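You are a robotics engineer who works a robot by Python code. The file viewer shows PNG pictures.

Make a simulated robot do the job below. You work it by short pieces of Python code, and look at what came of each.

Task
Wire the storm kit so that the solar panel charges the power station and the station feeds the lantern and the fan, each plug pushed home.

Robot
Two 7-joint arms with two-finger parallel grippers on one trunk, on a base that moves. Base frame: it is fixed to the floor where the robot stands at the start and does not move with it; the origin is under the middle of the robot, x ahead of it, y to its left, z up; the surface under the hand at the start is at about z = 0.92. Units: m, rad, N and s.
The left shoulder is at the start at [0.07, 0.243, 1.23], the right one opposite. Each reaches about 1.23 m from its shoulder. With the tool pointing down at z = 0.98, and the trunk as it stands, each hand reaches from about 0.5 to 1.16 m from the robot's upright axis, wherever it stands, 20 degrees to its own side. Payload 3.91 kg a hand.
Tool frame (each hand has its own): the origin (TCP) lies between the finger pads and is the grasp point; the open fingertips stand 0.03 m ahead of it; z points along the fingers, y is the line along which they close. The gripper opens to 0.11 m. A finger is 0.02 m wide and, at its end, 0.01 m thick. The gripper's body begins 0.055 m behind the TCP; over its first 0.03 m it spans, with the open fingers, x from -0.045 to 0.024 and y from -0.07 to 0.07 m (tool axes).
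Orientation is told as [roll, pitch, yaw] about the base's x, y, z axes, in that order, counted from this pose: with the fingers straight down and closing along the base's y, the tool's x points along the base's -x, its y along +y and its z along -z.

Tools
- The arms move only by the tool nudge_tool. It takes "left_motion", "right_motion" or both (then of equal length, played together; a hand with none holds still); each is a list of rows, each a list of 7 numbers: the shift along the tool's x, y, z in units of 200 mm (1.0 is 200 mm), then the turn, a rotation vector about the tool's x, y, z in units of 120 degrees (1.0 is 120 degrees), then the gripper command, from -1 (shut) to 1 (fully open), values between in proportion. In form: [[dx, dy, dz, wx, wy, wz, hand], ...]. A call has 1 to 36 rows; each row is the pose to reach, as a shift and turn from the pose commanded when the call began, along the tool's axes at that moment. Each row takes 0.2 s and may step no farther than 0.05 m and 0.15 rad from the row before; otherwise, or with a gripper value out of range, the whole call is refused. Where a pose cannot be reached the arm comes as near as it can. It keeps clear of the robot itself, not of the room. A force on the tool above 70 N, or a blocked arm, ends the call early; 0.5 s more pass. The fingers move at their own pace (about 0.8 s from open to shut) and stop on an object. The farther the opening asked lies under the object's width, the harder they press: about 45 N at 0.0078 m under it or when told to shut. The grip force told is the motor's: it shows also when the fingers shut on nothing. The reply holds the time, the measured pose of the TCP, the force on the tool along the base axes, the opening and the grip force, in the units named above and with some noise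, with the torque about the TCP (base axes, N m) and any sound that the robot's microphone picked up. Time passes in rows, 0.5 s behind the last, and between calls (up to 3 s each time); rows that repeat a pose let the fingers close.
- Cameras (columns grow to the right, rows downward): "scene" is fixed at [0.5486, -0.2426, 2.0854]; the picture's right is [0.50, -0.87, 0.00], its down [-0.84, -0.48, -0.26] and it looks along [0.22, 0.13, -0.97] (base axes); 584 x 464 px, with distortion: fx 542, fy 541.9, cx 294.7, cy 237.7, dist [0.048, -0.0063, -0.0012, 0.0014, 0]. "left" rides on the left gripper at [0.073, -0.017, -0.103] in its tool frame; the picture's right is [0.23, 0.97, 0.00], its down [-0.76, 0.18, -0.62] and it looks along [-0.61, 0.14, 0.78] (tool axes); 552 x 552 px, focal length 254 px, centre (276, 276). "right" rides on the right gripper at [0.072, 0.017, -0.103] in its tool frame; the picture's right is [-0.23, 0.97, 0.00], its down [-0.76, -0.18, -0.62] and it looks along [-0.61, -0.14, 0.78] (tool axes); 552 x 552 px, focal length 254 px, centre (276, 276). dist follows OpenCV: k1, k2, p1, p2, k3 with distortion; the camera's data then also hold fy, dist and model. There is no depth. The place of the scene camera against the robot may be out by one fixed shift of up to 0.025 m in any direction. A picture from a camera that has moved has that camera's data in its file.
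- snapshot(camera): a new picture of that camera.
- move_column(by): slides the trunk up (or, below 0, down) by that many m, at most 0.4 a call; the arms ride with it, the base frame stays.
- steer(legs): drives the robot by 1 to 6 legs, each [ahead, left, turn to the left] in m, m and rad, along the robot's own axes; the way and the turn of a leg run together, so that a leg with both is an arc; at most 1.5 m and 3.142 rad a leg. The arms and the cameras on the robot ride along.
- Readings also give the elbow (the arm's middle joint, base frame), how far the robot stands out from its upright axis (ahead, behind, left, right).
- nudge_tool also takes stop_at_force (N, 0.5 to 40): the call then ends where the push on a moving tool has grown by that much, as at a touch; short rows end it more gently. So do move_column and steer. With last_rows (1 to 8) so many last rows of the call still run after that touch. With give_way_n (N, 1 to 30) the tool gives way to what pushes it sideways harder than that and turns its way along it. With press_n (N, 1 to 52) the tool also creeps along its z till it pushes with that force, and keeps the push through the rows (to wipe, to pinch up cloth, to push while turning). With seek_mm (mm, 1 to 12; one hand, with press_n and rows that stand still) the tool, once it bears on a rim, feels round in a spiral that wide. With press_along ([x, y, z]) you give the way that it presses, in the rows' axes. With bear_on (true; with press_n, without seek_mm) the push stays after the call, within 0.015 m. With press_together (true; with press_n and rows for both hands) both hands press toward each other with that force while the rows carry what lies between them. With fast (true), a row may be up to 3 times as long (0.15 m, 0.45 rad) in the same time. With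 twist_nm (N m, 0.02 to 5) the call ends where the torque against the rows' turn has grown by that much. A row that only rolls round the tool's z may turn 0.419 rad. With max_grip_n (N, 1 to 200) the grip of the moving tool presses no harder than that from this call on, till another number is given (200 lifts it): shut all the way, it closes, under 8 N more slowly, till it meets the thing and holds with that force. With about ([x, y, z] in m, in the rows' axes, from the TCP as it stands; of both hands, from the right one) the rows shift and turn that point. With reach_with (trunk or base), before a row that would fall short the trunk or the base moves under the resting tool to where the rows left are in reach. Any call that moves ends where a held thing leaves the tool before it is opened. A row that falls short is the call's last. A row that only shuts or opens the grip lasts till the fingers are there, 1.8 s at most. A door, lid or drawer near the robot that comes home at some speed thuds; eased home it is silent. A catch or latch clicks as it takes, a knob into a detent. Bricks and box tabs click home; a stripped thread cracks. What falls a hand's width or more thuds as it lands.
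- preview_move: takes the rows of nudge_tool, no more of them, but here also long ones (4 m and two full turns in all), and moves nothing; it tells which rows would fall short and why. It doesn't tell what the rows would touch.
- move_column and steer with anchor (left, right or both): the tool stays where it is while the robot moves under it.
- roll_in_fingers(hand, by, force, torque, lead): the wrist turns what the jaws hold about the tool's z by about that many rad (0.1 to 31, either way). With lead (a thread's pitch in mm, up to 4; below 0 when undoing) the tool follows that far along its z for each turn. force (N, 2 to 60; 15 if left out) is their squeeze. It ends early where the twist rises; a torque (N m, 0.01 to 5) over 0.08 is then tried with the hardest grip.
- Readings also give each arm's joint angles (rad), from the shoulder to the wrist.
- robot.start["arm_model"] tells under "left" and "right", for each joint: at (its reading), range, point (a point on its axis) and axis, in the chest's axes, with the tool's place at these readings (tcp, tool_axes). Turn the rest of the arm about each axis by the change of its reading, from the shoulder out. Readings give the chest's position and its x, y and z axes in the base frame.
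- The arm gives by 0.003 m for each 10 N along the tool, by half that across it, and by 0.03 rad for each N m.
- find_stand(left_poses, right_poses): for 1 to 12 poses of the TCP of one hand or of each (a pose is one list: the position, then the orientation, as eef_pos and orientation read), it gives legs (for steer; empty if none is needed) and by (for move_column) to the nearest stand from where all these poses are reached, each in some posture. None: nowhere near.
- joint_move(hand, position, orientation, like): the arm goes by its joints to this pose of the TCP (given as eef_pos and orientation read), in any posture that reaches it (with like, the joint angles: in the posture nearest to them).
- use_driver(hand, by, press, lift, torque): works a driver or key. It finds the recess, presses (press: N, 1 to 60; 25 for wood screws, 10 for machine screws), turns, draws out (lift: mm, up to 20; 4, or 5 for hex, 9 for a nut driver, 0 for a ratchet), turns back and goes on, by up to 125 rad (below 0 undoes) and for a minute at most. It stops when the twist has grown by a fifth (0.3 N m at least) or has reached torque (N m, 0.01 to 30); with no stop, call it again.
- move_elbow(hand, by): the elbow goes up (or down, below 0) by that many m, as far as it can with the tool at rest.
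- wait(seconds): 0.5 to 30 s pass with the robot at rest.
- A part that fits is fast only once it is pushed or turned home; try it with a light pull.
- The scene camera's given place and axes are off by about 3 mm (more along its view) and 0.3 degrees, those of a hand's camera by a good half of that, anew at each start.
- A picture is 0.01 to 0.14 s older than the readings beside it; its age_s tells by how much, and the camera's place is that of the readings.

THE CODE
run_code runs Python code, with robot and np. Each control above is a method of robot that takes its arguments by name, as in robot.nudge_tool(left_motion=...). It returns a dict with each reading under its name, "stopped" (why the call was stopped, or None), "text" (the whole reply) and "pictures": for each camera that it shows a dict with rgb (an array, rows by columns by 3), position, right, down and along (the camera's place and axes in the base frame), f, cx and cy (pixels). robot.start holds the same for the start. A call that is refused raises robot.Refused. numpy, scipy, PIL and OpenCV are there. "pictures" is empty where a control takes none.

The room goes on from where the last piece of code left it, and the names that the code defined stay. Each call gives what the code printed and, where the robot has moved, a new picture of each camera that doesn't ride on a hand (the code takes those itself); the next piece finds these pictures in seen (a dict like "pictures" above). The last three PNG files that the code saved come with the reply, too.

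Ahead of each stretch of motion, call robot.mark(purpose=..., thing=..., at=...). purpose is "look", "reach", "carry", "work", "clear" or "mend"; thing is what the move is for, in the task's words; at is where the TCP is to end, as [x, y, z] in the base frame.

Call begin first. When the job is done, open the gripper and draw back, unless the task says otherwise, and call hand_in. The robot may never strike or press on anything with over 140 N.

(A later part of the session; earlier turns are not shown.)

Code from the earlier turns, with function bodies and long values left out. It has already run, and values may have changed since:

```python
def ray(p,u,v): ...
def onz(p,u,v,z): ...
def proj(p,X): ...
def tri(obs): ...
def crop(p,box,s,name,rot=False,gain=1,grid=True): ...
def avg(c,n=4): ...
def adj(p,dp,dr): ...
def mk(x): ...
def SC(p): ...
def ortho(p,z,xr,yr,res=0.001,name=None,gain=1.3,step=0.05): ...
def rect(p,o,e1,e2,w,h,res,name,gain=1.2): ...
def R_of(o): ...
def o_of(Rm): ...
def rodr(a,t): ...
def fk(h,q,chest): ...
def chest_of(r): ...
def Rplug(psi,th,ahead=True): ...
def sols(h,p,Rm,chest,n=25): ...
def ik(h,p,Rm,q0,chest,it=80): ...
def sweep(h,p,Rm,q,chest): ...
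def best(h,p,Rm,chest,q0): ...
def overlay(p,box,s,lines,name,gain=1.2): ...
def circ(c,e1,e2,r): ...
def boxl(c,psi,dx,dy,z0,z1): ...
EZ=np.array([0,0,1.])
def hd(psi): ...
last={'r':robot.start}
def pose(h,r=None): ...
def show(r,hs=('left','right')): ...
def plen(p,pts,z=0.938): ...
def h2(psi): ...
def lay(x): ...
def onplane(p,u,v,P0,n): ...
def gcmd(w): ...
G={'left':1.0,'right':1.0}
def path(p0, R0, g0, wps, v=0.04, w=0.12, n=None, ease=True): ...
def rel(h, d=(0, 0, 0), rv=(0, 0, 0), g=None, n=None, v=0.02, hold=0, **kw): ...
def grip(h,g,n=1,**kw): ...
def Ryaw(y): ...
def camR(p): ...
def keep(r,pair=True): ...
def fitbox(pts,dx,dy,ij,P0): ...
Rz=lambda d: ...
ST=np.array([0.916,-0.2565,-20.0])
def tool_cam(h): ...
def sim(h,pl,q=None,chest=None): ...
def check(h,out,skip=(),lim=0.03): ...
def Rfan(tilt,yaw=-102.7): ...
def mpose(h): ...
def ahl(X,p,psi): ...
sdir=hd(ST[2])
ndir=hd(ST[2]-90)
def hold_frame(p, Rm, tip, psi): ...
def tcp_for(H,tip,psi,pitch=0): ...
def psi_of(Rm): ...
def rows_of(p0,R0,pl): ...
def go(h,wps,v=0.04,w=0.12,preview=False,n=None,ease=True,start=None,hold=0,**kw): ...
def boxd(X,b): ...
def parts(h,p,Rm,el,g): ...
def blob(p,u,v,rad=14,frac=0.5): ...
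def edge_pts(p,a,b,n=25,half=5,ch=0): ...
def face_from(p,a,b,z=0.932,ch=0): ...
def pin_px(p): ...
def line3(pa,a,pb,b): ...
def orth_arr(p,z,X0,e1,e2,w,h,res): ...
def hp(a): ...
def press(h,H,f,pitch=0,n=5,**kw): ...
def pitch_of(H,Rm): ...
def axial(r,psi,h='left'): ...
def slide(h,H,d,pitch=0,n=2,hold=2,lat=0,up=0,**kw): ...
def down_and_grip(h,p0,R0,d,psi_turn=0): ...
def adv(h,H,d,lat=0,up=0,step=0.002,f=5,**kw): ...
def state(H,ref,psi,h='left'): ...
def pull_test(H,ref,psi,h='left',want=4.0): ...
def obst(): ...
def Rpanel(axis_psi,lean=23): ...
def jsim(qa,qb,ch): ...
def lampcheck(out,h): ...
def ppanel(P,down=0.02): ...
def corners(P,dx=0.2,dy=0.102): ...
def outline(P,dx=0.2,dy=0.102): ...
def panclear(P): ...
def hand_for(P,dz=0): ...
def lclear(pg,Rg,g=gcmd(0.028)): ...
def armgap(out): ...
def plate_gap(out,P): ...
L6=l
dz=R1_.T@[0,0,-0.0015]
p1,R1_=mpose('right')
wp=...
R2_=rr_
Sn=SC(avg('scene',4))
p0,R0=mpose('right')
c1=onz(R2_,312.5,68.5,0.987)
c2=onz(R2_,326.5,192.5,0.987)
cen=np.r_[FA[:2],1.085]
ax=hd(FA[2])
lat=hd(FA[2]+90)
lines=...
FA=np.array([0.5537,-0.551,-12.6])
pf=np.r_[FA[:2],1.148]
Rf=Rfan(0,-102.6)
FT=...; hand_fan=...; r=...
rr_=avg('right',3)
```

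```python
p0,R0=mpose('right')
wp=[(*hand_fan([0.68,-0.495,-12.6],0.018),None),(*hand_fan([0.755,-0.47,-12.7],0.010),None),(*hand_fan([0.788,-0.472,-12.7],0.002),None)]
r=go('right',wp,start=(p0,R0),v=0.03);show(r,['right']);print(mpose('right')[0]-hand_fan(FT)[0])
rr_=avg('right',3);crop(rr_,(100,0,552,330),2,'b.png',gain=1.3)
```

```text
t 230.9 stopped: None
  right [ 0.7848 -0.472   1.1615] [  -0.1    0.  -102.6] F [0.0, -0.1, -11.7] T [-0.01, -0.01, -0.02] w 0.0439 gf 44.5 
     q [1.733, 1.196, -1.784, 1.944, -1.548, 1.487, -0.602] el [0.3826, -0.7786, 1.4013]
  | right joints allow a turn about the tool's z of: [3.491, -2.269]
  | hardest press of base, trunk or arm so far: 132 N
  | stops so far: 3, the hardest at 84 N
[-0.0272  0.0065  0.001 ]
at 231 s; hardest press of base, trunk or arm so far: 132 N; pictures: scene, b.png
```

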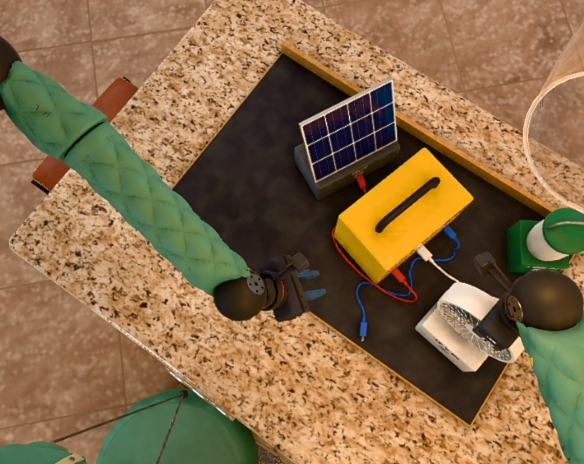

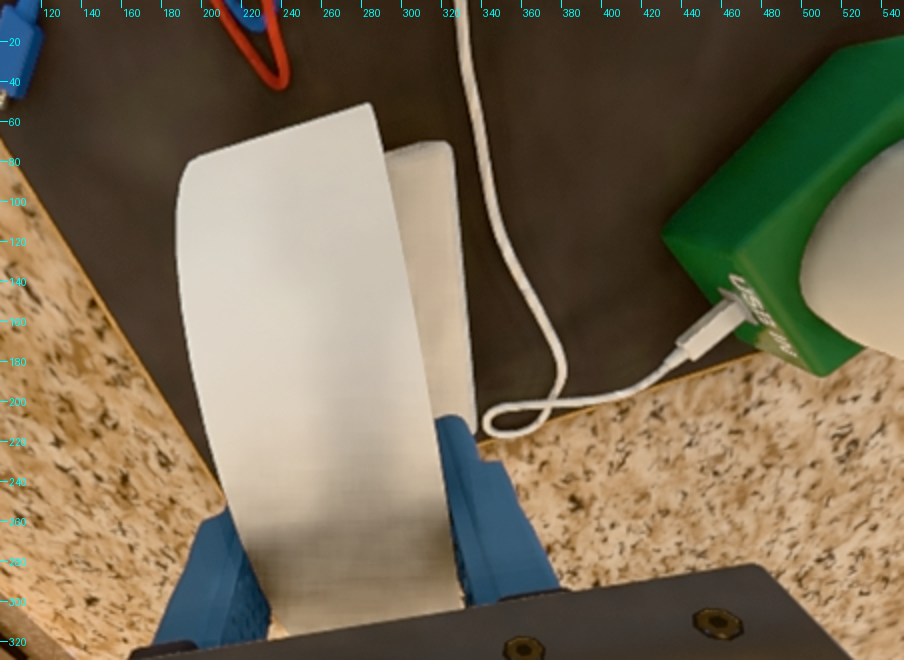

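```python
FT=np.array([0.815,-0.477,-12.7])
p0,R0=mpose('right')
r=go('right',[(*hand_fan(FT,0.001),None)],start=(p0,R0),n=5,ease=False,stop_at_force=6);show(r,['right']);print(mpose('right')[0]-hand_fan(FT)[0])
rr_=avg('right',3);crop(rr_,(100,0,552,330),2,'b.png',gain=1.3)
```

```text
t 232.6 stopped: None
  right [ 0.816  -0.4793  1.1612] [  -0.1    0.  -102.6] F [-0.8, 0.2, -11.2] T [-0.03, 0.05, -0.01] w 0.0439 gf 44.8 
     q [1.7, 1.157, -1.763, 1.862, -1.552, 1.48, -0.644] el [0.3988, -0.7674, 1.4042]
  | right joints allow a turn about the tool's z of: [3.665, -2.269]
  | hardest press of base, trunk or arm so far: 132 N
  | stops so far: 3, the hardest at 84 N
[ 0.0024 -0.0012  0.    ]
at 233 s; hardest press of base, trunk or arm so far: 132 N; pictures: scene, b.png
```

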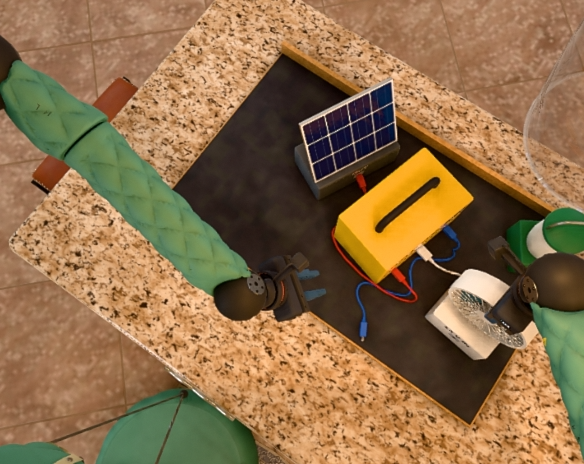

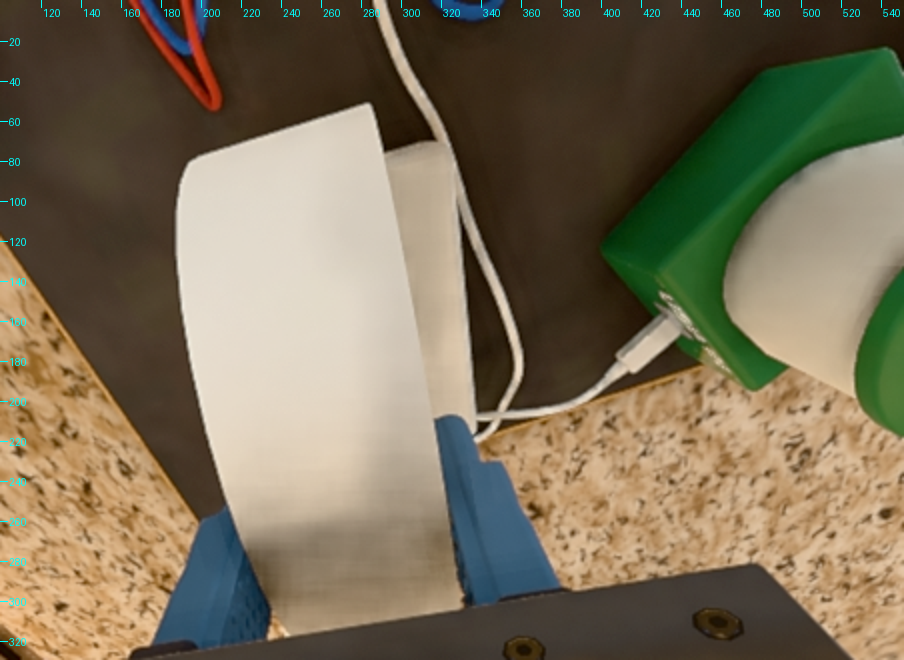

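```python
p0,R0=mpose('right')
robot.mark(purpose='work',thing='fan (hold it down)',at=[float(x) for x in p0])
r=keep(robot.nudge_tool(right_motion=[[0,0,0,0,0,0,-1]]*3,press_n=22,bear_on=True));show(r,['right']);print(mpose('right')[0]-hand_fan(FT)[0])
FA=FT+[0.002,-0.001,0];FAZ=0.935
l=avg('left',4);L9=l;crop(l,(340,170,430,245),10,'a.png',gain=1.4);crop(l,(0,0,552,330),2,'b.png',gain=1.4)
S2=SC(avg('scene',4))
```

```text
t 233.4 stopped: None
  right [ 0.8173 -0.4773  1.1599] [  -0.1    0.  -102.6] F [-0.5, 0.7, 10.1] T [-0.05, 0.13, 0.03] w 0.0439 gf 44.6 
     q [1.691, 1.154, -1.761, 1.854, -1.555, 1.477, -0.648] el [0.4031, -0.7667, 1.4026]
  | right joints allow a turn about the tool's z of: [3.665, -2.269]
  | hardest press of base, trunk or arm so far: 132 N
  | stops so far: 3, the hardest at 84 N
[ 0.0024  0.0007 -0.0006]
at 233 s; hardest press of base, trunk or arm so far: 132 N; pictures: scene, a.png, b.png
```

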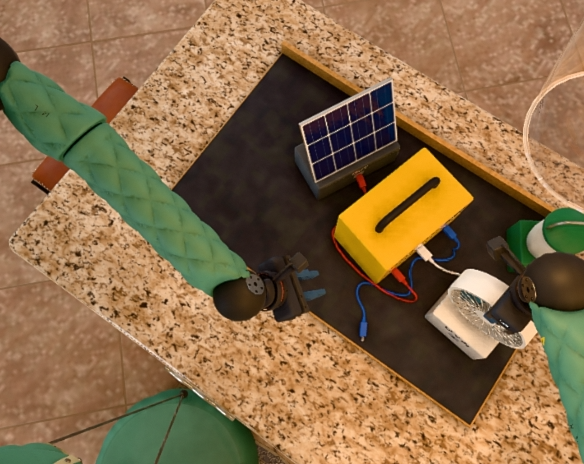

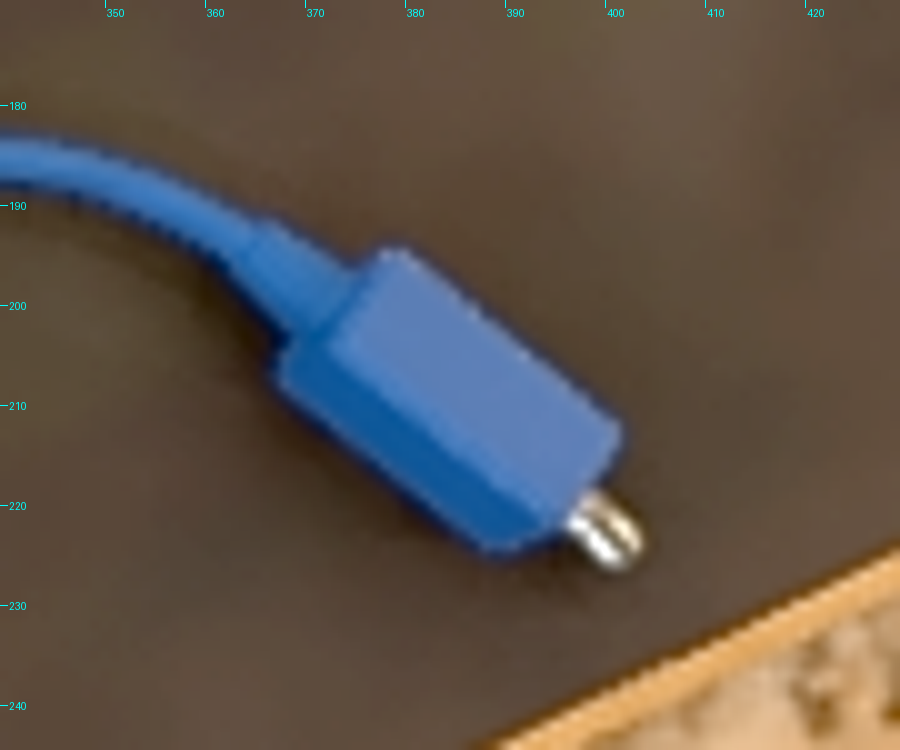

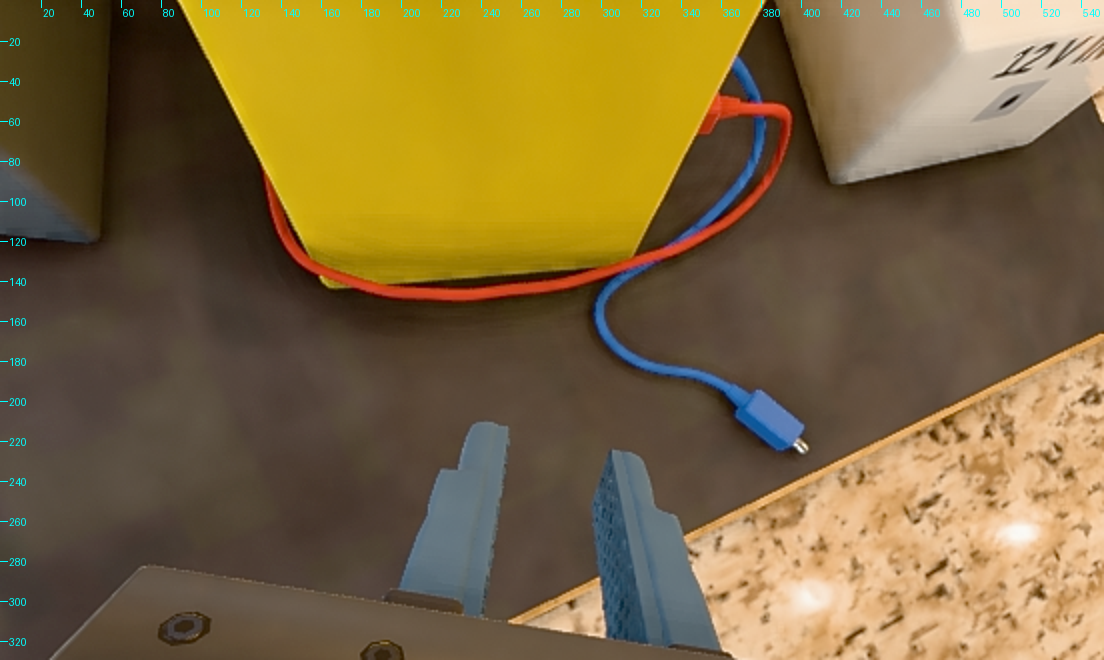

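```python
fA=(onz(L9,394.5,222.5,0.945)+onz(L9,402.5,212.5,0.945))/2;rA=(onz(L9,371.5,203.5,0.945)+onz(L9,379,193.5,0.945))/2
psiA=np.degrees(np.arctan2(*(fA-rA)[[1,0]]));print(fA,rA,psiA,np.linalg.norm(fA-rA))
Ca=onz(L9,316,128.5,0.935);print('Ca',Ca,np.r_[ST[:2],0]-0.11*sdir+0.07*ndir,'Cb',onz(L9,162,143,0.935))
portF0=onz(L9,504.5,50,0.972);print(portF0,np.r_[FA[:2],0]-0.055*hd(FA[2]))
ch=chest_of(last['r']);p0,R0=mpose('left')
for ps in (psiA,psiA+15,psiA+25):
  for th in (15,20,25,30):
    Rg=Rplug(ps,th);ft=fA-0.015*hd(psiA)+0.002*hd(ps);pg=ft-0.03*Rg[:,2];pg[2]=0.9635
    o=sim('left',path(p0,R0,gcmd(0.03),[(np.array([0.66,-0.25,1.01]),Rplug(-100,25),None),(pg,Rg,None)]))
    print(round(ps),th,end=' ');check('left',o[-1:],skip=('mat','rhand','rcam'),lim=0.035)
for th in (20,25,30,35):
    Rg=Rplug(-12.7,th);pg=np.r_[portF0[:2],0.9665]-0.015*hd(-12.7)-0.03*Rg[:,2]
    print('fan',th,end=' ');lclear(pg,Rg,-0.8)
```

```text
[ 0.6777 -0.3138  0.945 ] [ 0.7043 -0.3018  0.945 ] -155.8250676339941 0.02915710200907223
Ca [ 0.7904 -0.2891  0.935 ] [ 0.7887 -0.2847  0.    ] Cb [ 0.8368 -0.1559  0.935 ]
[ 0.7642 -0.4703  0.972 ] [ 0.7633 -0.4659  0.    ]
-156 15 rows 1 max ik err 0.1104 end q [ 2.08 -0.34 -2.55  1.72 -2.84 -0.35  0.74] elbow [ 0.6 -0.   1.6] close: {('body', 'station'): (np.float64(0.027), 0), ('palm', 'station'): (np.float64(0.019), 0), ('wrist', 'station'): (np.float64(0.026), 0), ('fore', 'station'): (np.float64(0.03), 0)}
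-156 20 rows 1 max ik err 0.1027 end q [ 2.03 -0.3  -2.55  1.68 -2.84 -0.44  0.73] elbow [0.62 0.02 1.58] close: {('body', 'station'): (np.float64(0.019), 0), ('palm', 'station'): (np.float64(0.009), 0), ('wrist', 'station'): (np.float64(0.013), 0), ('fore', 'station'): (np.float64(0.017), 0)}
-156 25 rows 1 max ik err 0.0947 end q [ 1.99 -0.28 -2.55  1.63 -2.84 -0.53  0.73] elbow [0.63 0.03 1.56] close: {('body', 'station'): (np.float64(0.012), 0), ('palm', 'station'): (np.float64(0.002), 0), ('wrist', 'station'): (np.float64(0.002), 0), ('wrist', 'handle'): (np.float64(0.02), 0), ('fore', 'station'): (np.float64(0.006), 0), ('fore', 'handle'): (np.float64(0.024), 0)}
-156 30 rows 1 max ik err 0.0861 end q [ 1.95 -0.26 -2.55  1.58 -2.84 -0.62  0.72] elbow [0.64 0.04 1.54] close: {('body', 'station'): (np.float64(0.006), 0), ('palm', 'station'): (np.float64(-0.005), 0), ('wrist', 'station'): (np.float64(-0.009), 0), ('wrist', 'handle'): (np.float64(0.003), 0), ('fore', 'station'): (np.float64(-0.005), 0), ('fore', 'handle'): (np.float64(0.007), 0)}
-141 15 rows 1 max ik err 0.0961 end q [ 2.05 -0.31 -2.55  1.73 -2.84 -0.29  0.96] elbow [0.61 0.01 1.59] close: {('body', 'station'): (np.float64(0.019), 0), ('palm', 'station'): (np.float64(0.012), 0), ('wrist', 'station'): (np.float64(0.032), 0)}
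-141 20 rows 1 max ik err 0.0834 end q [ 2.01 -0.28 -2.55  1.69 -2.84 -0.37  0.94] elbow [0.62 0.03 1.57] close: {('body', 'station'): (np.float64(0.011), 0), ('palm', 'station'): (np.float64(0.002), 0), ('wrist', 'station'): (np.float64(0.021), 0), ('fore', 'station'): (np.float64(0.025), 0)}
-141 25 rows 1 max ik err 0.0705 end q [ 1.97 -0.25 -2.55  1.65 -2.84 -0.45  0.92] elbow [0.63 0.04 1.55] close: {('body', 'station'): (np.float64(0.004), 0), ('palm', 'station'): (np.float64(-0.007), 0), ('wrist', 'station'): (np.float64(0.011), 0), ('wrist', 'handle'): (np.float64(0.026), 0), ('fore', 'station'): (np.float64(0.015), 0), ('fore', 'handle'): (np.float64(0.03), 0)}
-141 30 rows 1 max ik err 0.0574 end q [ 1.93 -0.23 -2.55  1.6  -2.84 -0.53  0.91] elbow [0.64 0.05 1.54] close: {('body', 'station'): (np.float64(-0.0), 0), ('palm', 'station'): (np.float64(-0.016), 0), ('wrist', 'station'): (np.float64(-0.001), 0), ('wrist', 'handle'): (np.float64(0.011), 0), ('fore', 'station'): (np.float64(0.003), 0), ('fore', 'handle'): (np.float64(0.015), 0)}
-131 15 rows 1 max ik err 0.0876 end q [ 2.04 -0.3  -2.55  1.74 -2.84 -0.25  1.11] elbow [0.61 0.02 1.58] close: {('body', 'station'): (np.float64(0.01), 0), ('palm', 'station'): (np.float64(0.008), 0)}
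-131 20 rows 1 max ik err 0.0719 end q [ 2.   -0.27 -2.55  1.7  -2.84 -0.31  1.08] elbow [0.63 0.03 1.57] close: {('body', 'station'): (np.float64(0.004), 0), ('palm', 'station'): (np.float64(0.004), 0), ('wrist', 'station'): (np.float64(0.029), 0), ('fore', 'station'): (np.float64(0.033), 0)}
-131 25 rows 1 max ik err 0.0560 end q [ 1.97 -0.24 -2.55  1.67 -2.84 -0.38  1.06] elbow [0.64 0.05 1.55] close: {('body', 'station'): (np.float64(0.001), 0), ('palm', 'station'): (np.float64(0.001), 0), ('wrist', 'station'): (np.float64(0.02), 0), ('fore', 'station'): (np.float64(0.024), 0)}
-131 30 rows 1 max ik err 0.0400 end q [ 1.93 -0.22 -2.55  1.63 -2.84 -0.45  1.04] elbow [0.65 0.06 1.54] close: {('body', 'station'): (np.float64(-0.001), 0), ('palm', 'station'): (np.float64(-0.003), 0), ('wrist', 'station'): (np.float64(0.01), 0), ('wrist', 'handle'): (np.float64(0.025), 0), ('fore', 'station'): (np.float64(0.014), 0), ('fore', 'handle'): (np.float64(0.029), 0)}
fan 20 rows 1 max ik err 0.0001 end q [ 1.49 -0.26 -1.89  1.34 -1.94  1.21  1.51] elbow [0.66 0.03 1.33] close: {('cam', 'fanhead'): (np.float64(-0.003), 0), ('fing', 'fanbase'): (np.float64(0.005), 0)}
fan 25 rows 1 max ik err 0.0001 end q [ 1.48 -0.25 -1.89  1.38 -2.06  1.23  1.57] elbow [0.66 0.03 1.32] close: {('cam', 'fanhead'): (np.float64(0.011), 0), ('fing', 'fanbase'): (np.float64(0.005), 0)}
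fan 30 rows 1 max ik err 0.0000 end q [ 1.46 -0.24 -1.89  1.42 -2.18  1.25  1.63] elbow [0.66 0.03 1.31] close: {('cam', 'fanhead'): (np.float64(0.025), 0), ('fing', 'fanbase'): (np.float64(0.006), 0)}
fan 35 rows 1 max ik err 0.0000 end q [ 1.44 -0.24 -1.89  1.45 -2.3   1.28  1.68] elbow [0.66 0.04 1.3 ] close: {('cam', 'fanhead'): (np.float64(0.039), 0), ('fing', 'fanbase'): (np.float64(0.007), 0)}
at 233 s; hardest press of base, trunk or arm so far: 132 N; pictures: none, as the robot has not moved
```

```python
B=np.array([onz(S2,*p,z) for p,z in zip([(452,238),(458,246),(453,251),(452,257),(440,260),(418,258),(410,266),(409,286),(404,294),(390,292),(372,283),(360,283),(357,292),(362,308),(363,321)],[0.972,0.967,0.95,0.94]+[0.937]*11)]);print(np.round(B[[0,1,3]],3),np.linalg.norm(np.diff(B,axis=0),axis=1).sum())
p0,R0=mpose('left');Rg=Rplug(psiA,12);ft=fA-0.0145*hd(psiA);pg=ft-0.03*Rg[:,2];pg[2]=0.9645;print(pg)
wpA=[(np.array([0.68,-0.225,1.02]),Rplug(-70,12),gcmd(0.03)),(np.array([0.678,-0.29,0.998]),Rplug(-135,9),None),(np.r_[pg[:2],0.981],Rg,None)]
o=sim('left',path(p0,R0,G['left'],wpA));check('left',o,skip=('mat','rhand','rcam'));print(armgap(o))
for x in o[::3]: print(np.round(x[3],3),np.round(x[0],2),np.round(x[2],2))
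wpB=[(np.array([0.678,-0.34,0.969]),Rplug(-135,12),None),(np.array([0.675,-0.385,0.969]),Rplug(-90,12),None),(np.array([0.695,-0.424,0.966]),Rplug(-38,14),None),(np.array([0.686,-0.417,0.9675]),Rplug(-38,33),None),(np.array([0.72,-0.46,0.996]),Rplug(-12.7,33),None)]
o2=sim('left',path(pg,Rg,-0.8,wpB),o[-1][0]);check('left',o2,skip=('mat','rhand','rcam'));print(armgap(o2))
for x in o2[::3]: print(np.round(x[3],3),np.round(x[0],2),np.round(x[2],2))
go('left',wpA,start=(p0,R0),preview=True);
```

```text
[[ 0.945 -0.373  0.972]
 [ 0.938 -0.392  0.967]
 [ 0.92  -0.396  0.94 ]] 0.3934663501230179
[ 0.6966 -0.3053  0.9645]
rows 21 max ik err 0.0001 end q [ 1.62 -0.02 -2.04  1.56 -1.28  1.03 -1.28] elbow [0.68 0.16 1.39] close: {('palm', 'station'): (np.float64(0.025), 20)}
0.161
[ 0.697 -0.175  1.036] [ 1.64  0.36 -2.06  2.11 -2.53  0.91  1.46] [0.66 0.36 1.4 ]
[ 0.686 -0.2    1.028] [ 1.78  0.22 -2.16  2.02 -2.13  0.74  1.12] [0.67 0.29 1.47]
[ 0.68  -0.224  1.02 ] [ 1.86  0.08 -2.22  1.9  -1.61  0.71  0.57] [0.67 0.21 1.51]
[ 0.679 -0.246  1.014] [ 1.82  0.06 -2.18  1.83 -1.49  0.74  0.13] [0.67 0.2  1.49]
[ 0.678 -0.266  1.008] [ 1.77  0.04 -2.14  1.77 -1.41  0.81 -0.29] [0.68 0.19 1.47]
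[ 0.678 -0.284  1.001] [ 1.72  0.01 -2.1   1.71 -1.36  0.9  -0.69] [0.68 0.17 1.44]
[ 0.687 -0.3    0.988] [ 1.66 -0.01 -2.06  1.62 -1.3   0.99 -1.11] [0.68 0.16 1.41]
rows 26 max ik err 0.0001 end q [ 1.76 -0.38 -2.19  1.47 -1.98  0.99  1.89] elbow [ 0.63 -0.03  1.45] close: {('palm', 'station'): (np.float64(0.028), 0), ('fing', 'fanbase'): (np.float64(0.02), 25)}
0.136
[ 0.693 -0.31   0.965] [ 1.61 -0.03 -2.05  1.55 -1.29  1.01 -1.23] [0.68 0.15 1.38]
[ 0.678 -0.341  0.969] [ 1.64 -0.07 -2.07  1.57 -1.32  0.92 -0.85] [0.68 0.13 1.4 ]
[ 0.676 -0.363  0.969] [ 1.67 -0.12 -2.11  1.57 -1.35  0.83 -0.44] [0.68 0.1  1.41]
[ 0.675 -0.381  0.969] [ 1.71 -0.17 -2.16  1.57 -1.39  0.76 -0.02] [0.67 0.07 1.43]
[ 0.679 -0.4    0.968] [ 1.76 -0.24 -2.2   1.55 -1.44  0.71  0.41] [0.66 0.04 1.45]
[ 0.69  -0.418  0.967] [ 1.79 -0.3  -2.24  1.51 -1.47  0.7   0.82] [0.65 0.01 1.46]
[ 0.694 -0.424  0.966] [ 1.84 -0.36 -2.3   1.52 -1.56  0.66  1.24] [ 0.63 -0.02  1.49]
[ 0.687 -0.418  0.969] [ 1.87 -0.38 -2.34  1.65 -2.15  0.67  1.89] [ 0.62 -0.03  1.5 ]
[ 0.714 -0.453  0.991] [ 1.78 -0.38 -2.21  1.51 -1.99  0.94  1.89] [ 0.63 -0.03  1.46]
21 rows; every row is in reach
at 233 s; hardest press of base, trunk or arm so far: 132 N; pictures: scene
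```

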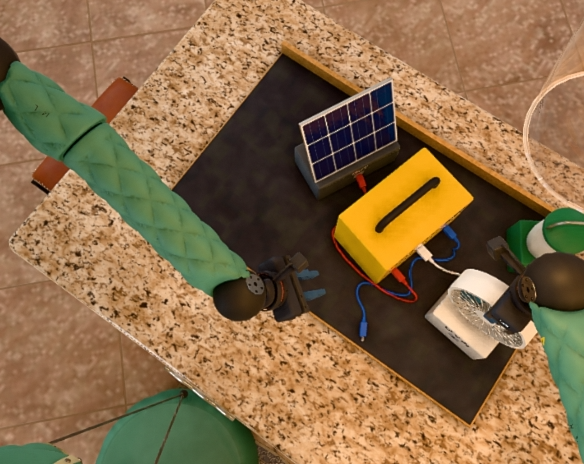

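```python
robot.mark(purpose='reach',thing='blue plug (free end)',at=[float(x) for x in pg])
r=go('left',wpA,start=(p0,R0),w=0.135);show(r)
l=avg('left',3);L10=l;crop(l,(180,130,380,330),5,'a.png',gain=1.4);print(mpose('left')[0])
```

```text
t 238.2 stopped: None
  left [ 0.6974 -0.3044  0.98  ] [ 0.1 12.1 24.1] F [0.6, -0.4, -0.5] T [0.04, -0.01, 0.04] w 0.0298 gf 0.0 
     q [1.625, 0.0, -2.023, 1.597, -1.307, 1.04, -1.258] el [0.6826, 0.1684, 1.3925]
  right [ 0.8174 -0.4772  1.1598] [  -0.1    0.  -102.6] F [-2.4, 0.5, 11.1] T [-0.06, 0.12, -0.11] w 0.0439 gf 45.1 
     q [1.695, 1.152, -1.761, 1.855, -1.555, 1.48, -0.646] el [0.4035, -0.7668, 1.4002]
  | left joints allow a turn about the tool's z of: [1.745, -4.712]
  | hardest press of base, trunk or arm so far: 132 N
  | stops so far: 3, the hardest at 84 N
[ 0.6979 -0.304   0.9803]
at 238 s; hardest press of base, trunk or arm so far: 132 N; pictures: scene, a.png
```

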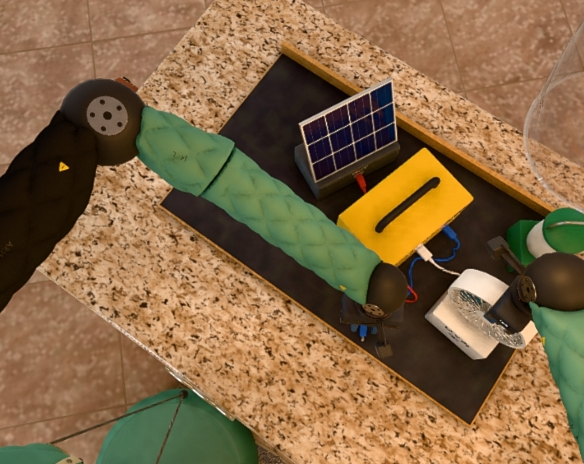

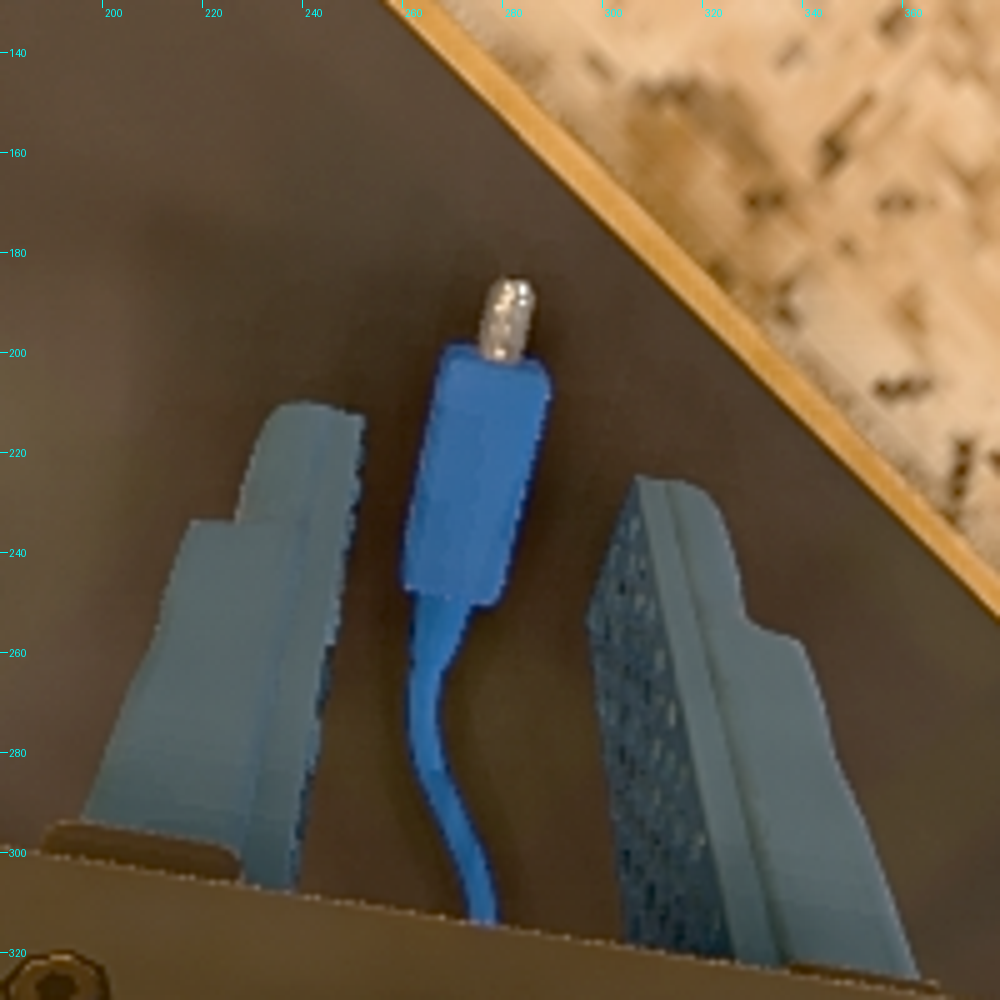

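```python
fl,fr,rl,rr2=[onz(L10,*q,0.945) for q in [(267.5,202.5),(289.5,207),(260,247.5),(279,251)]]
fA=(fl+fr)/2;rA=(rl+rr2)/2;psiA=np.degrees(np.arctan2(*(fA-rA)[[1,0]]));print(fA,rA,psiA)
p0,R0=mpose('left');Rg=Rplug(psiA,12);ft=fA-0.0145*hd(psiA);pg=ft-0.03*Rg[:,2];pg[2]=0.9643;print(pg-p0)
r=go('left',[(pg+[0,0,0.008],Rg,None),(pg,Rg,None)],start=(p0,R0),n=5,ease=False,stop_at_force=3);print(r['stopped'],r['left_force'],mpose('left')[0])
r=grip('left',-1);show(r,['left'])
pg,Rg=mpose('left')
if 0.0105<r['left_gripper_width']<0.0135:
    wpB=[(np.array([0.680,-0.34,pg[2]+0.005]),Rplug(-137,12),None),(np.array([0.677,-0.385,pg[2]+0.005]),Rplug(-92,12),None),(np.array([0.697,-0.422,pg[2]+0.001]),Rplug(-40,13),None)]
    robot.mark(purpose='carry',thing='blue plug (free end)',at=[float(x) for x in wpB[-1][0]])
    r=go('left',wpB,start=(pg,Rg),v=0.02,w=0.12);show(r)
l=avg('left',3);crop(l,(0,0,552,400),2,'a.png',gain=1.3);print(mpose('left')[0])
```

```text
[ 0.678  -0.3145  0.945 ] [ 0.7036 -0.3024  0.945 ] -154.5338497124784
[-0.0011 -0.0016 -0.016 ]
None [0.1, -0.2, -0.4] [ 0.6978 -0.3063  0.966 ]
t 240.1 stopped: None
  left [ 0.6982 -0.306   0.9652] [-0.1 11.6 25.6] F [0.5, -0.5, 0.2] T [-0.02, 0.01, 0.0] w 0.0119 gf 45.0 
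     q [1.609, -0.007, -2.037, 1.587, -1.328, 1.019, -1.229] el [0.6852, 0.1649, 1.3831]
  | left joints allow a turn about the tool's z of: [1.745, -4.712]
  | hardest press of base, trunk or arm so far: 132 N
  | stops so far: 3, the hardest at 84 N
t 244.5 stopped: None
  left [ 0.6955 -0.4241  0.9652] [  0.2  13.1 140. ] F [0.8, -0.4, 0.9] T [0.04, 0.01, -0.03] w 0.0119 gf 44.6 
     q [1.634, -0.216, -2.061, 1.517, -1.712, 0.951, 1.114] el [0.6652, 0.0508, 1.394]
  right [ 0.8175 -0.4772  1.1597] [  -0.1    0.  -102.6] F [-1.1, 0.6, 12.6] T [0.37, 0.89, 0.27] w 0.0439 gf 44.9 
     q [1.686, 1.15, -1.752, 1.855, -1.559, 1.482, -0.644] el [0.4056, -0.7649, 1.4]
  | left joints allow a turn about the tool's z of: [4.014, -1.92]
  | hardest press of base, trunk or arm so far: 132 N
  | stops so far: 3, the hardest at 84 N
[ 0.6957 -0.4227  0.9658]
at 245 s; hardest press of base, trunk or arm so far: 132 N; pictures: scene, a.png
```

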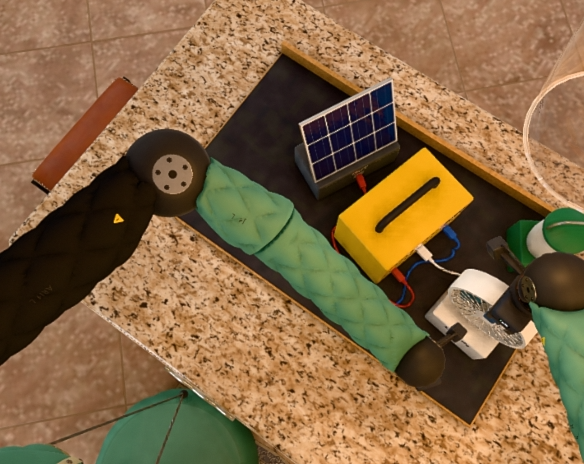

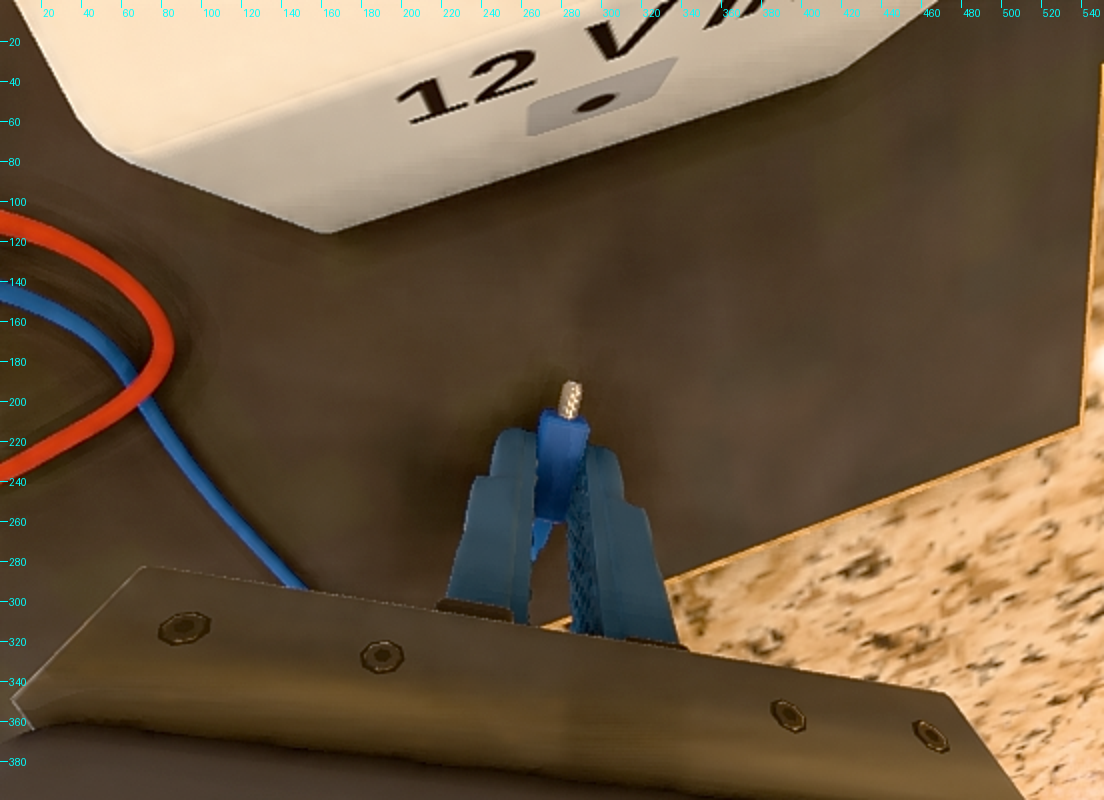

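```python
L11=l;p0,R0=mpose('left');ps=psi_of(R0)
fr_=(onz(L11,268.5,209,0.945)+onz(L11,294,213,0.945))/2;print(ahl(fr_,p0,ps))
p2=fr_-0.031*hd(ps);p2[2]=0.9665;R2=Rplug(ps,34)
robot.mark(purpose='reach',thing='blue plug (leaning grip)',at=[float(x) for x in p2])
r=grip('left',gcmd(0.021))
p0,R0=mpose('left')
r=go('left',[(p2,R2,None)],start=(p0,R0),w=0.1);show(r,['left'])
l=avg('left',3);crop(l,(180,30,400,330),4,'a.png',gain=1.3);L12=l;print(mpose('left')[0])
```

```text
[ 0.0223  0.0007 -0.0208]
t 247.0 stopped: None
  left [ 0.6877 -0.4164  0.9668] [ -0.2  33.9 139.7] F [0.4, 1.2, -0.1] T [0.01, -0.01, 0.0] w 0.0206 gf 0.2 
     q [1.595, -0.147, -2.07, 1.689, -2.309, 0.92, 1.524] el [0.6736, 0.0906, 1.373]
  | left joints allow a turn about the tool's z of: [4.887, -2.269]
  | hardest press of base, trunk or arm so far: 132 N
  | stops so far: 3, the hardest at 84 N
[ 0.6889 -0.4168  0.9673]
at 247 s; hardest press of base, trunk or arm so far: 132 N; pictures: scene, a.png
```

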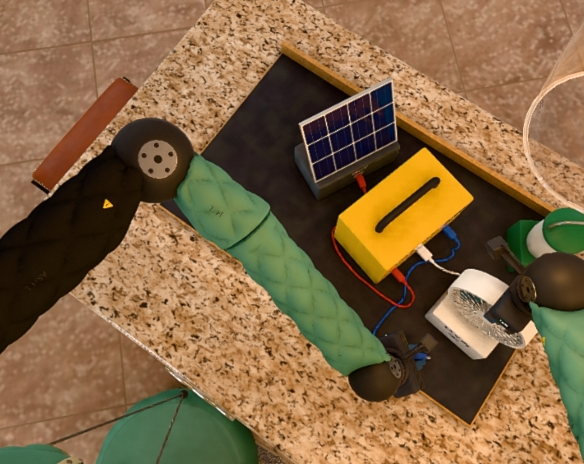

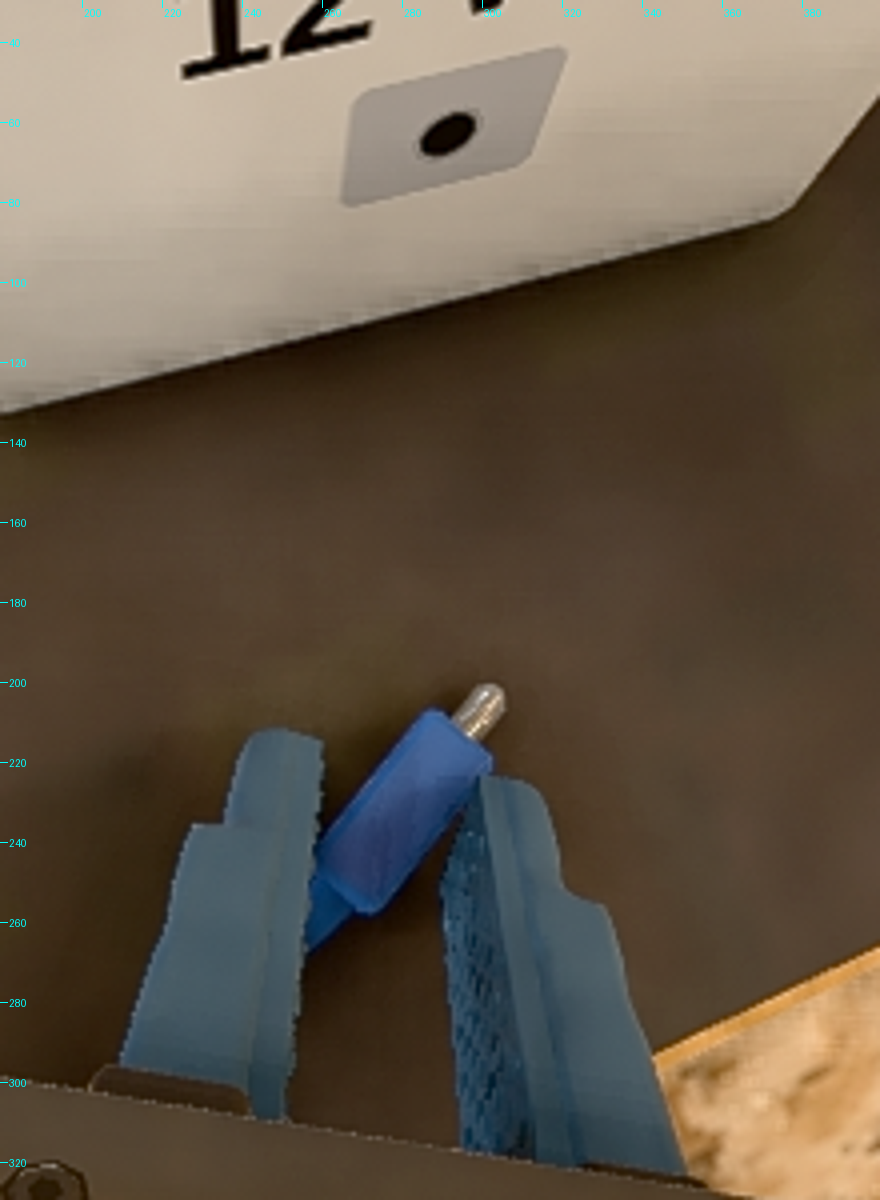

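```python
p0,R0=mpose('left');ps=psi_of(R0)
print([np.round(ahl(onz(L12,*q,0.945),p0,ps),4) for q in [(288,207),(302.5,219.5),(259,247),(273,258)]])
r=grip('left',gcmd(0.0155));print(r['left_gripper_width'],r['left_finger_force'])
l=avg('left',3);crop(l,(220,170,340,300),7,'a.png',gain=1.3);L13=l
```

```text
[array([ 0.0334, -0.0037, -0.0223]), array([ 0.0281, -0.0135, -0.0223]), array([ 0.0073,  0.0086, -0.0223]), array([ 0.0026, -0.0006, -0.0223])]
0.014 1.8
at 248 s; hardest press of base, trunk or arm so far: 132 N; pictures: scene, a.png
```

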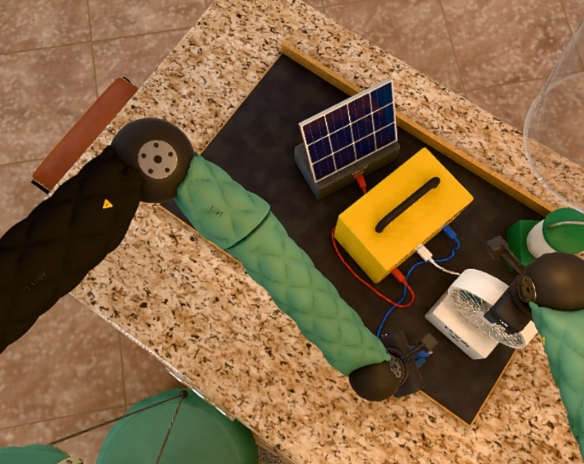

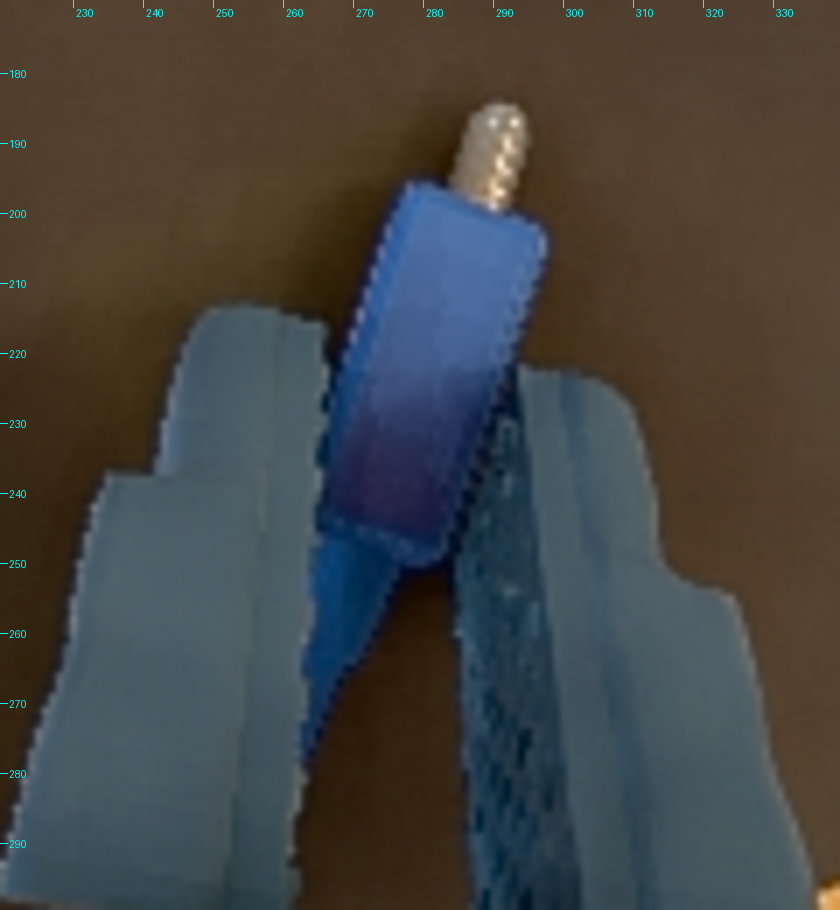

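```python
p0,R0=mpose('left');ps=psi_of(R0)
G['left']=gcmd(0.0155)
r=down_and_grip('left',p0,R0,0.003*hd(ps))
l=avg('left',4);crop(l,(220,170,340,300),7,'a.png',gain=1.3);L14=l;print(mpose('left')[0]);crop(L6,(220,170,340,300),7,'b.png',gain=1.3)
```

```text
stopped in row 5 (left hand): the force on the tool changed by as much as was asked; the commanded pose now lies on the row's line, as far along as the tool got [-0.2, 0.4, 0.4] [ 0.6923 -0.4181  0.9618]
t 250.2 stopped: None
  left [ 0.6927 -0.418   0.9632] [ -0.1  34.1 140.2] F [0.1, 0.5, 0.8] T [-0.01, -0.03, -0.01] w 0.0118 gf 45.0 
     q [1.583, -0.148, -2.07, 1.676, -2.316, 0.922, 1.524] el [0.6728, 0.0883, 1.3662]
  | left joints allow a turn about the tool's z of: [4.887, -2.269]
  | hardest press of base, trunk or arm so far: 132 N
  | stops so far: 3, the hardest at 84 N
[ 0.6916 -0.418   0.9628]
at 250 s; hardest press of base, trunk or arm so far: 132 N; pictures: scene, a.png, b.png
```

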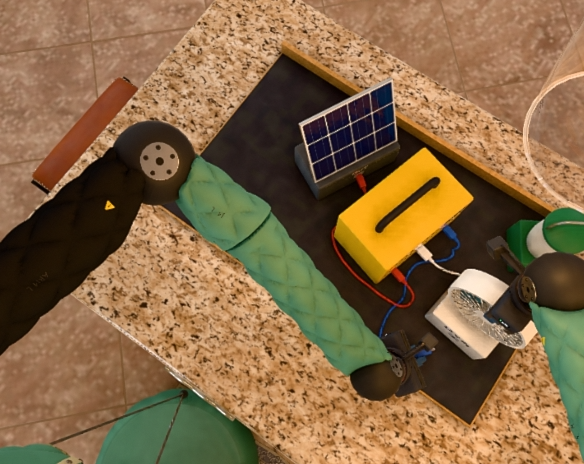

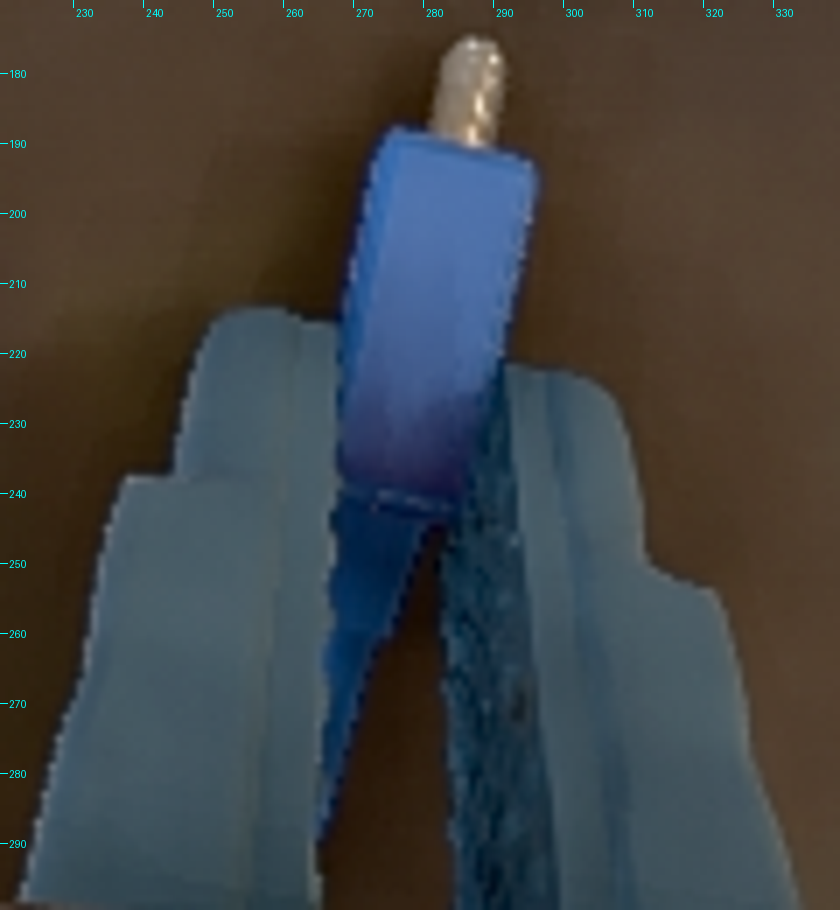

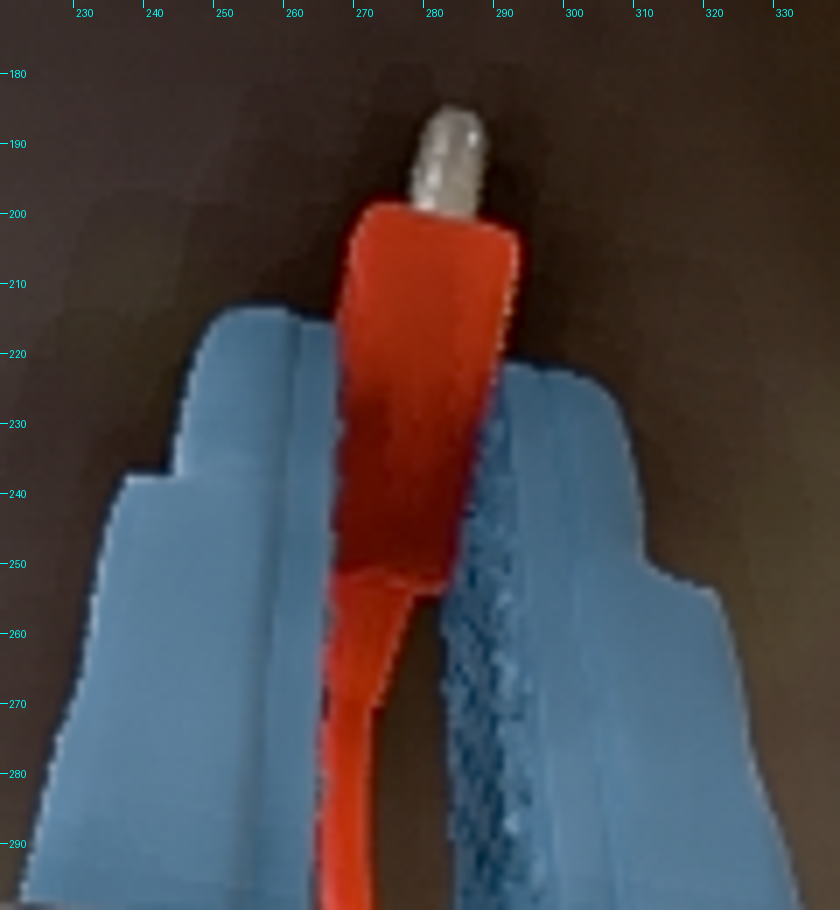

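```python
pg,Rg=mpose('left');ps=psi_of(Rg)
print([np.round(ahl(onz(L14,*q,0.945),pg,ps),4) for q in [(274,187.5),(296.5,192),(268.5,239.5),(286,243)]])
tip=onz(L14,287.1,177.3,0.9385);H=hold_frame(pg,Rg,tip,ps);print(ahl(tip,pg,ps))
crop(L14,(130,0,430,150),3,'a.png')
ua,va,_,_=blob(L12,291,63,14);ub,vb,_,_=blob(L11,297,50,14);uc,vc,_,_=blob(L9,504.5,50,8)
print(tri([(L12,ua,va),(L11,ub,vb),(L9,uc,vc)]),onz(L12,ua,va,0.972),onz(L11,ub,vb,0.972))
c,dv,res=face_from(L12,(190,130),(360,87));PSI_F=np.degrees(np.arctan2(dv[1],dv[0]))%180-90;print(c,PSI_F,res)
c,dv,res=face_from(L11,(175,113),(400,42));print(c,np.degrees(np.arctan2(dv[1],dv[0]))%180-90,res)
portF=onz(L12,ua,va,0.972)
pT,RT=tcp_for(H,portF-0.011*hd(PSI_F),PSI_F);print(pT)
wp=[((pg+pT)/2+[-0.004,-0.003,0.006],Rplug((ps+PSI_F)/2,34),None),(pT,RT,None)]
o=sim('left',path(pg,Rg,-0.8,wp+[(pT+0.02*hd(PSI_F),None,None)]));check('left',o,skip=('mat','rhand','rcam'));print(armgap(o))
```

```text
[array([ 0.0412,  0.0067, -0.0178]), array([ 0.0416, -0.0063, -0.0178]), array([ 0.0124,  0.0043, -0.0178]), array([ 0.0124, -0.0059, -0.0178])]
[ 0.0504 -0.0002 -0.0243]
(array([ 0.7638, -0.4658,  0.9745]), [array([-0. ,  0.5]), array([0.9, 1.7]), array([-0.2, -0.9])]) [ 0.7653 -0.4673  0.972 ] [ 0.7648 -0.4664  0.972 ]
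[ 0.7678 -0.4661  0.932 ] -12.333879187503115 0.00010952214910824477
[ 0.7659 -0.4667  0.932 ] -12.345446984477746 6.819398829667998e-05
[ 0.7054 -0.454   0.9963]
rows 6 max ik err 0.0000 end q [ 1.55 -0.26 -1.99  1.48 -2.19  1.2   1.77] elbow [0.66 0.02 1.36] close: {('fing', 'fanbase'): (np.float64(0.016), 5)}
0.141
at 250 s; hardest press of base, trunk or arm so far: 132 N; pictures: a.png
```

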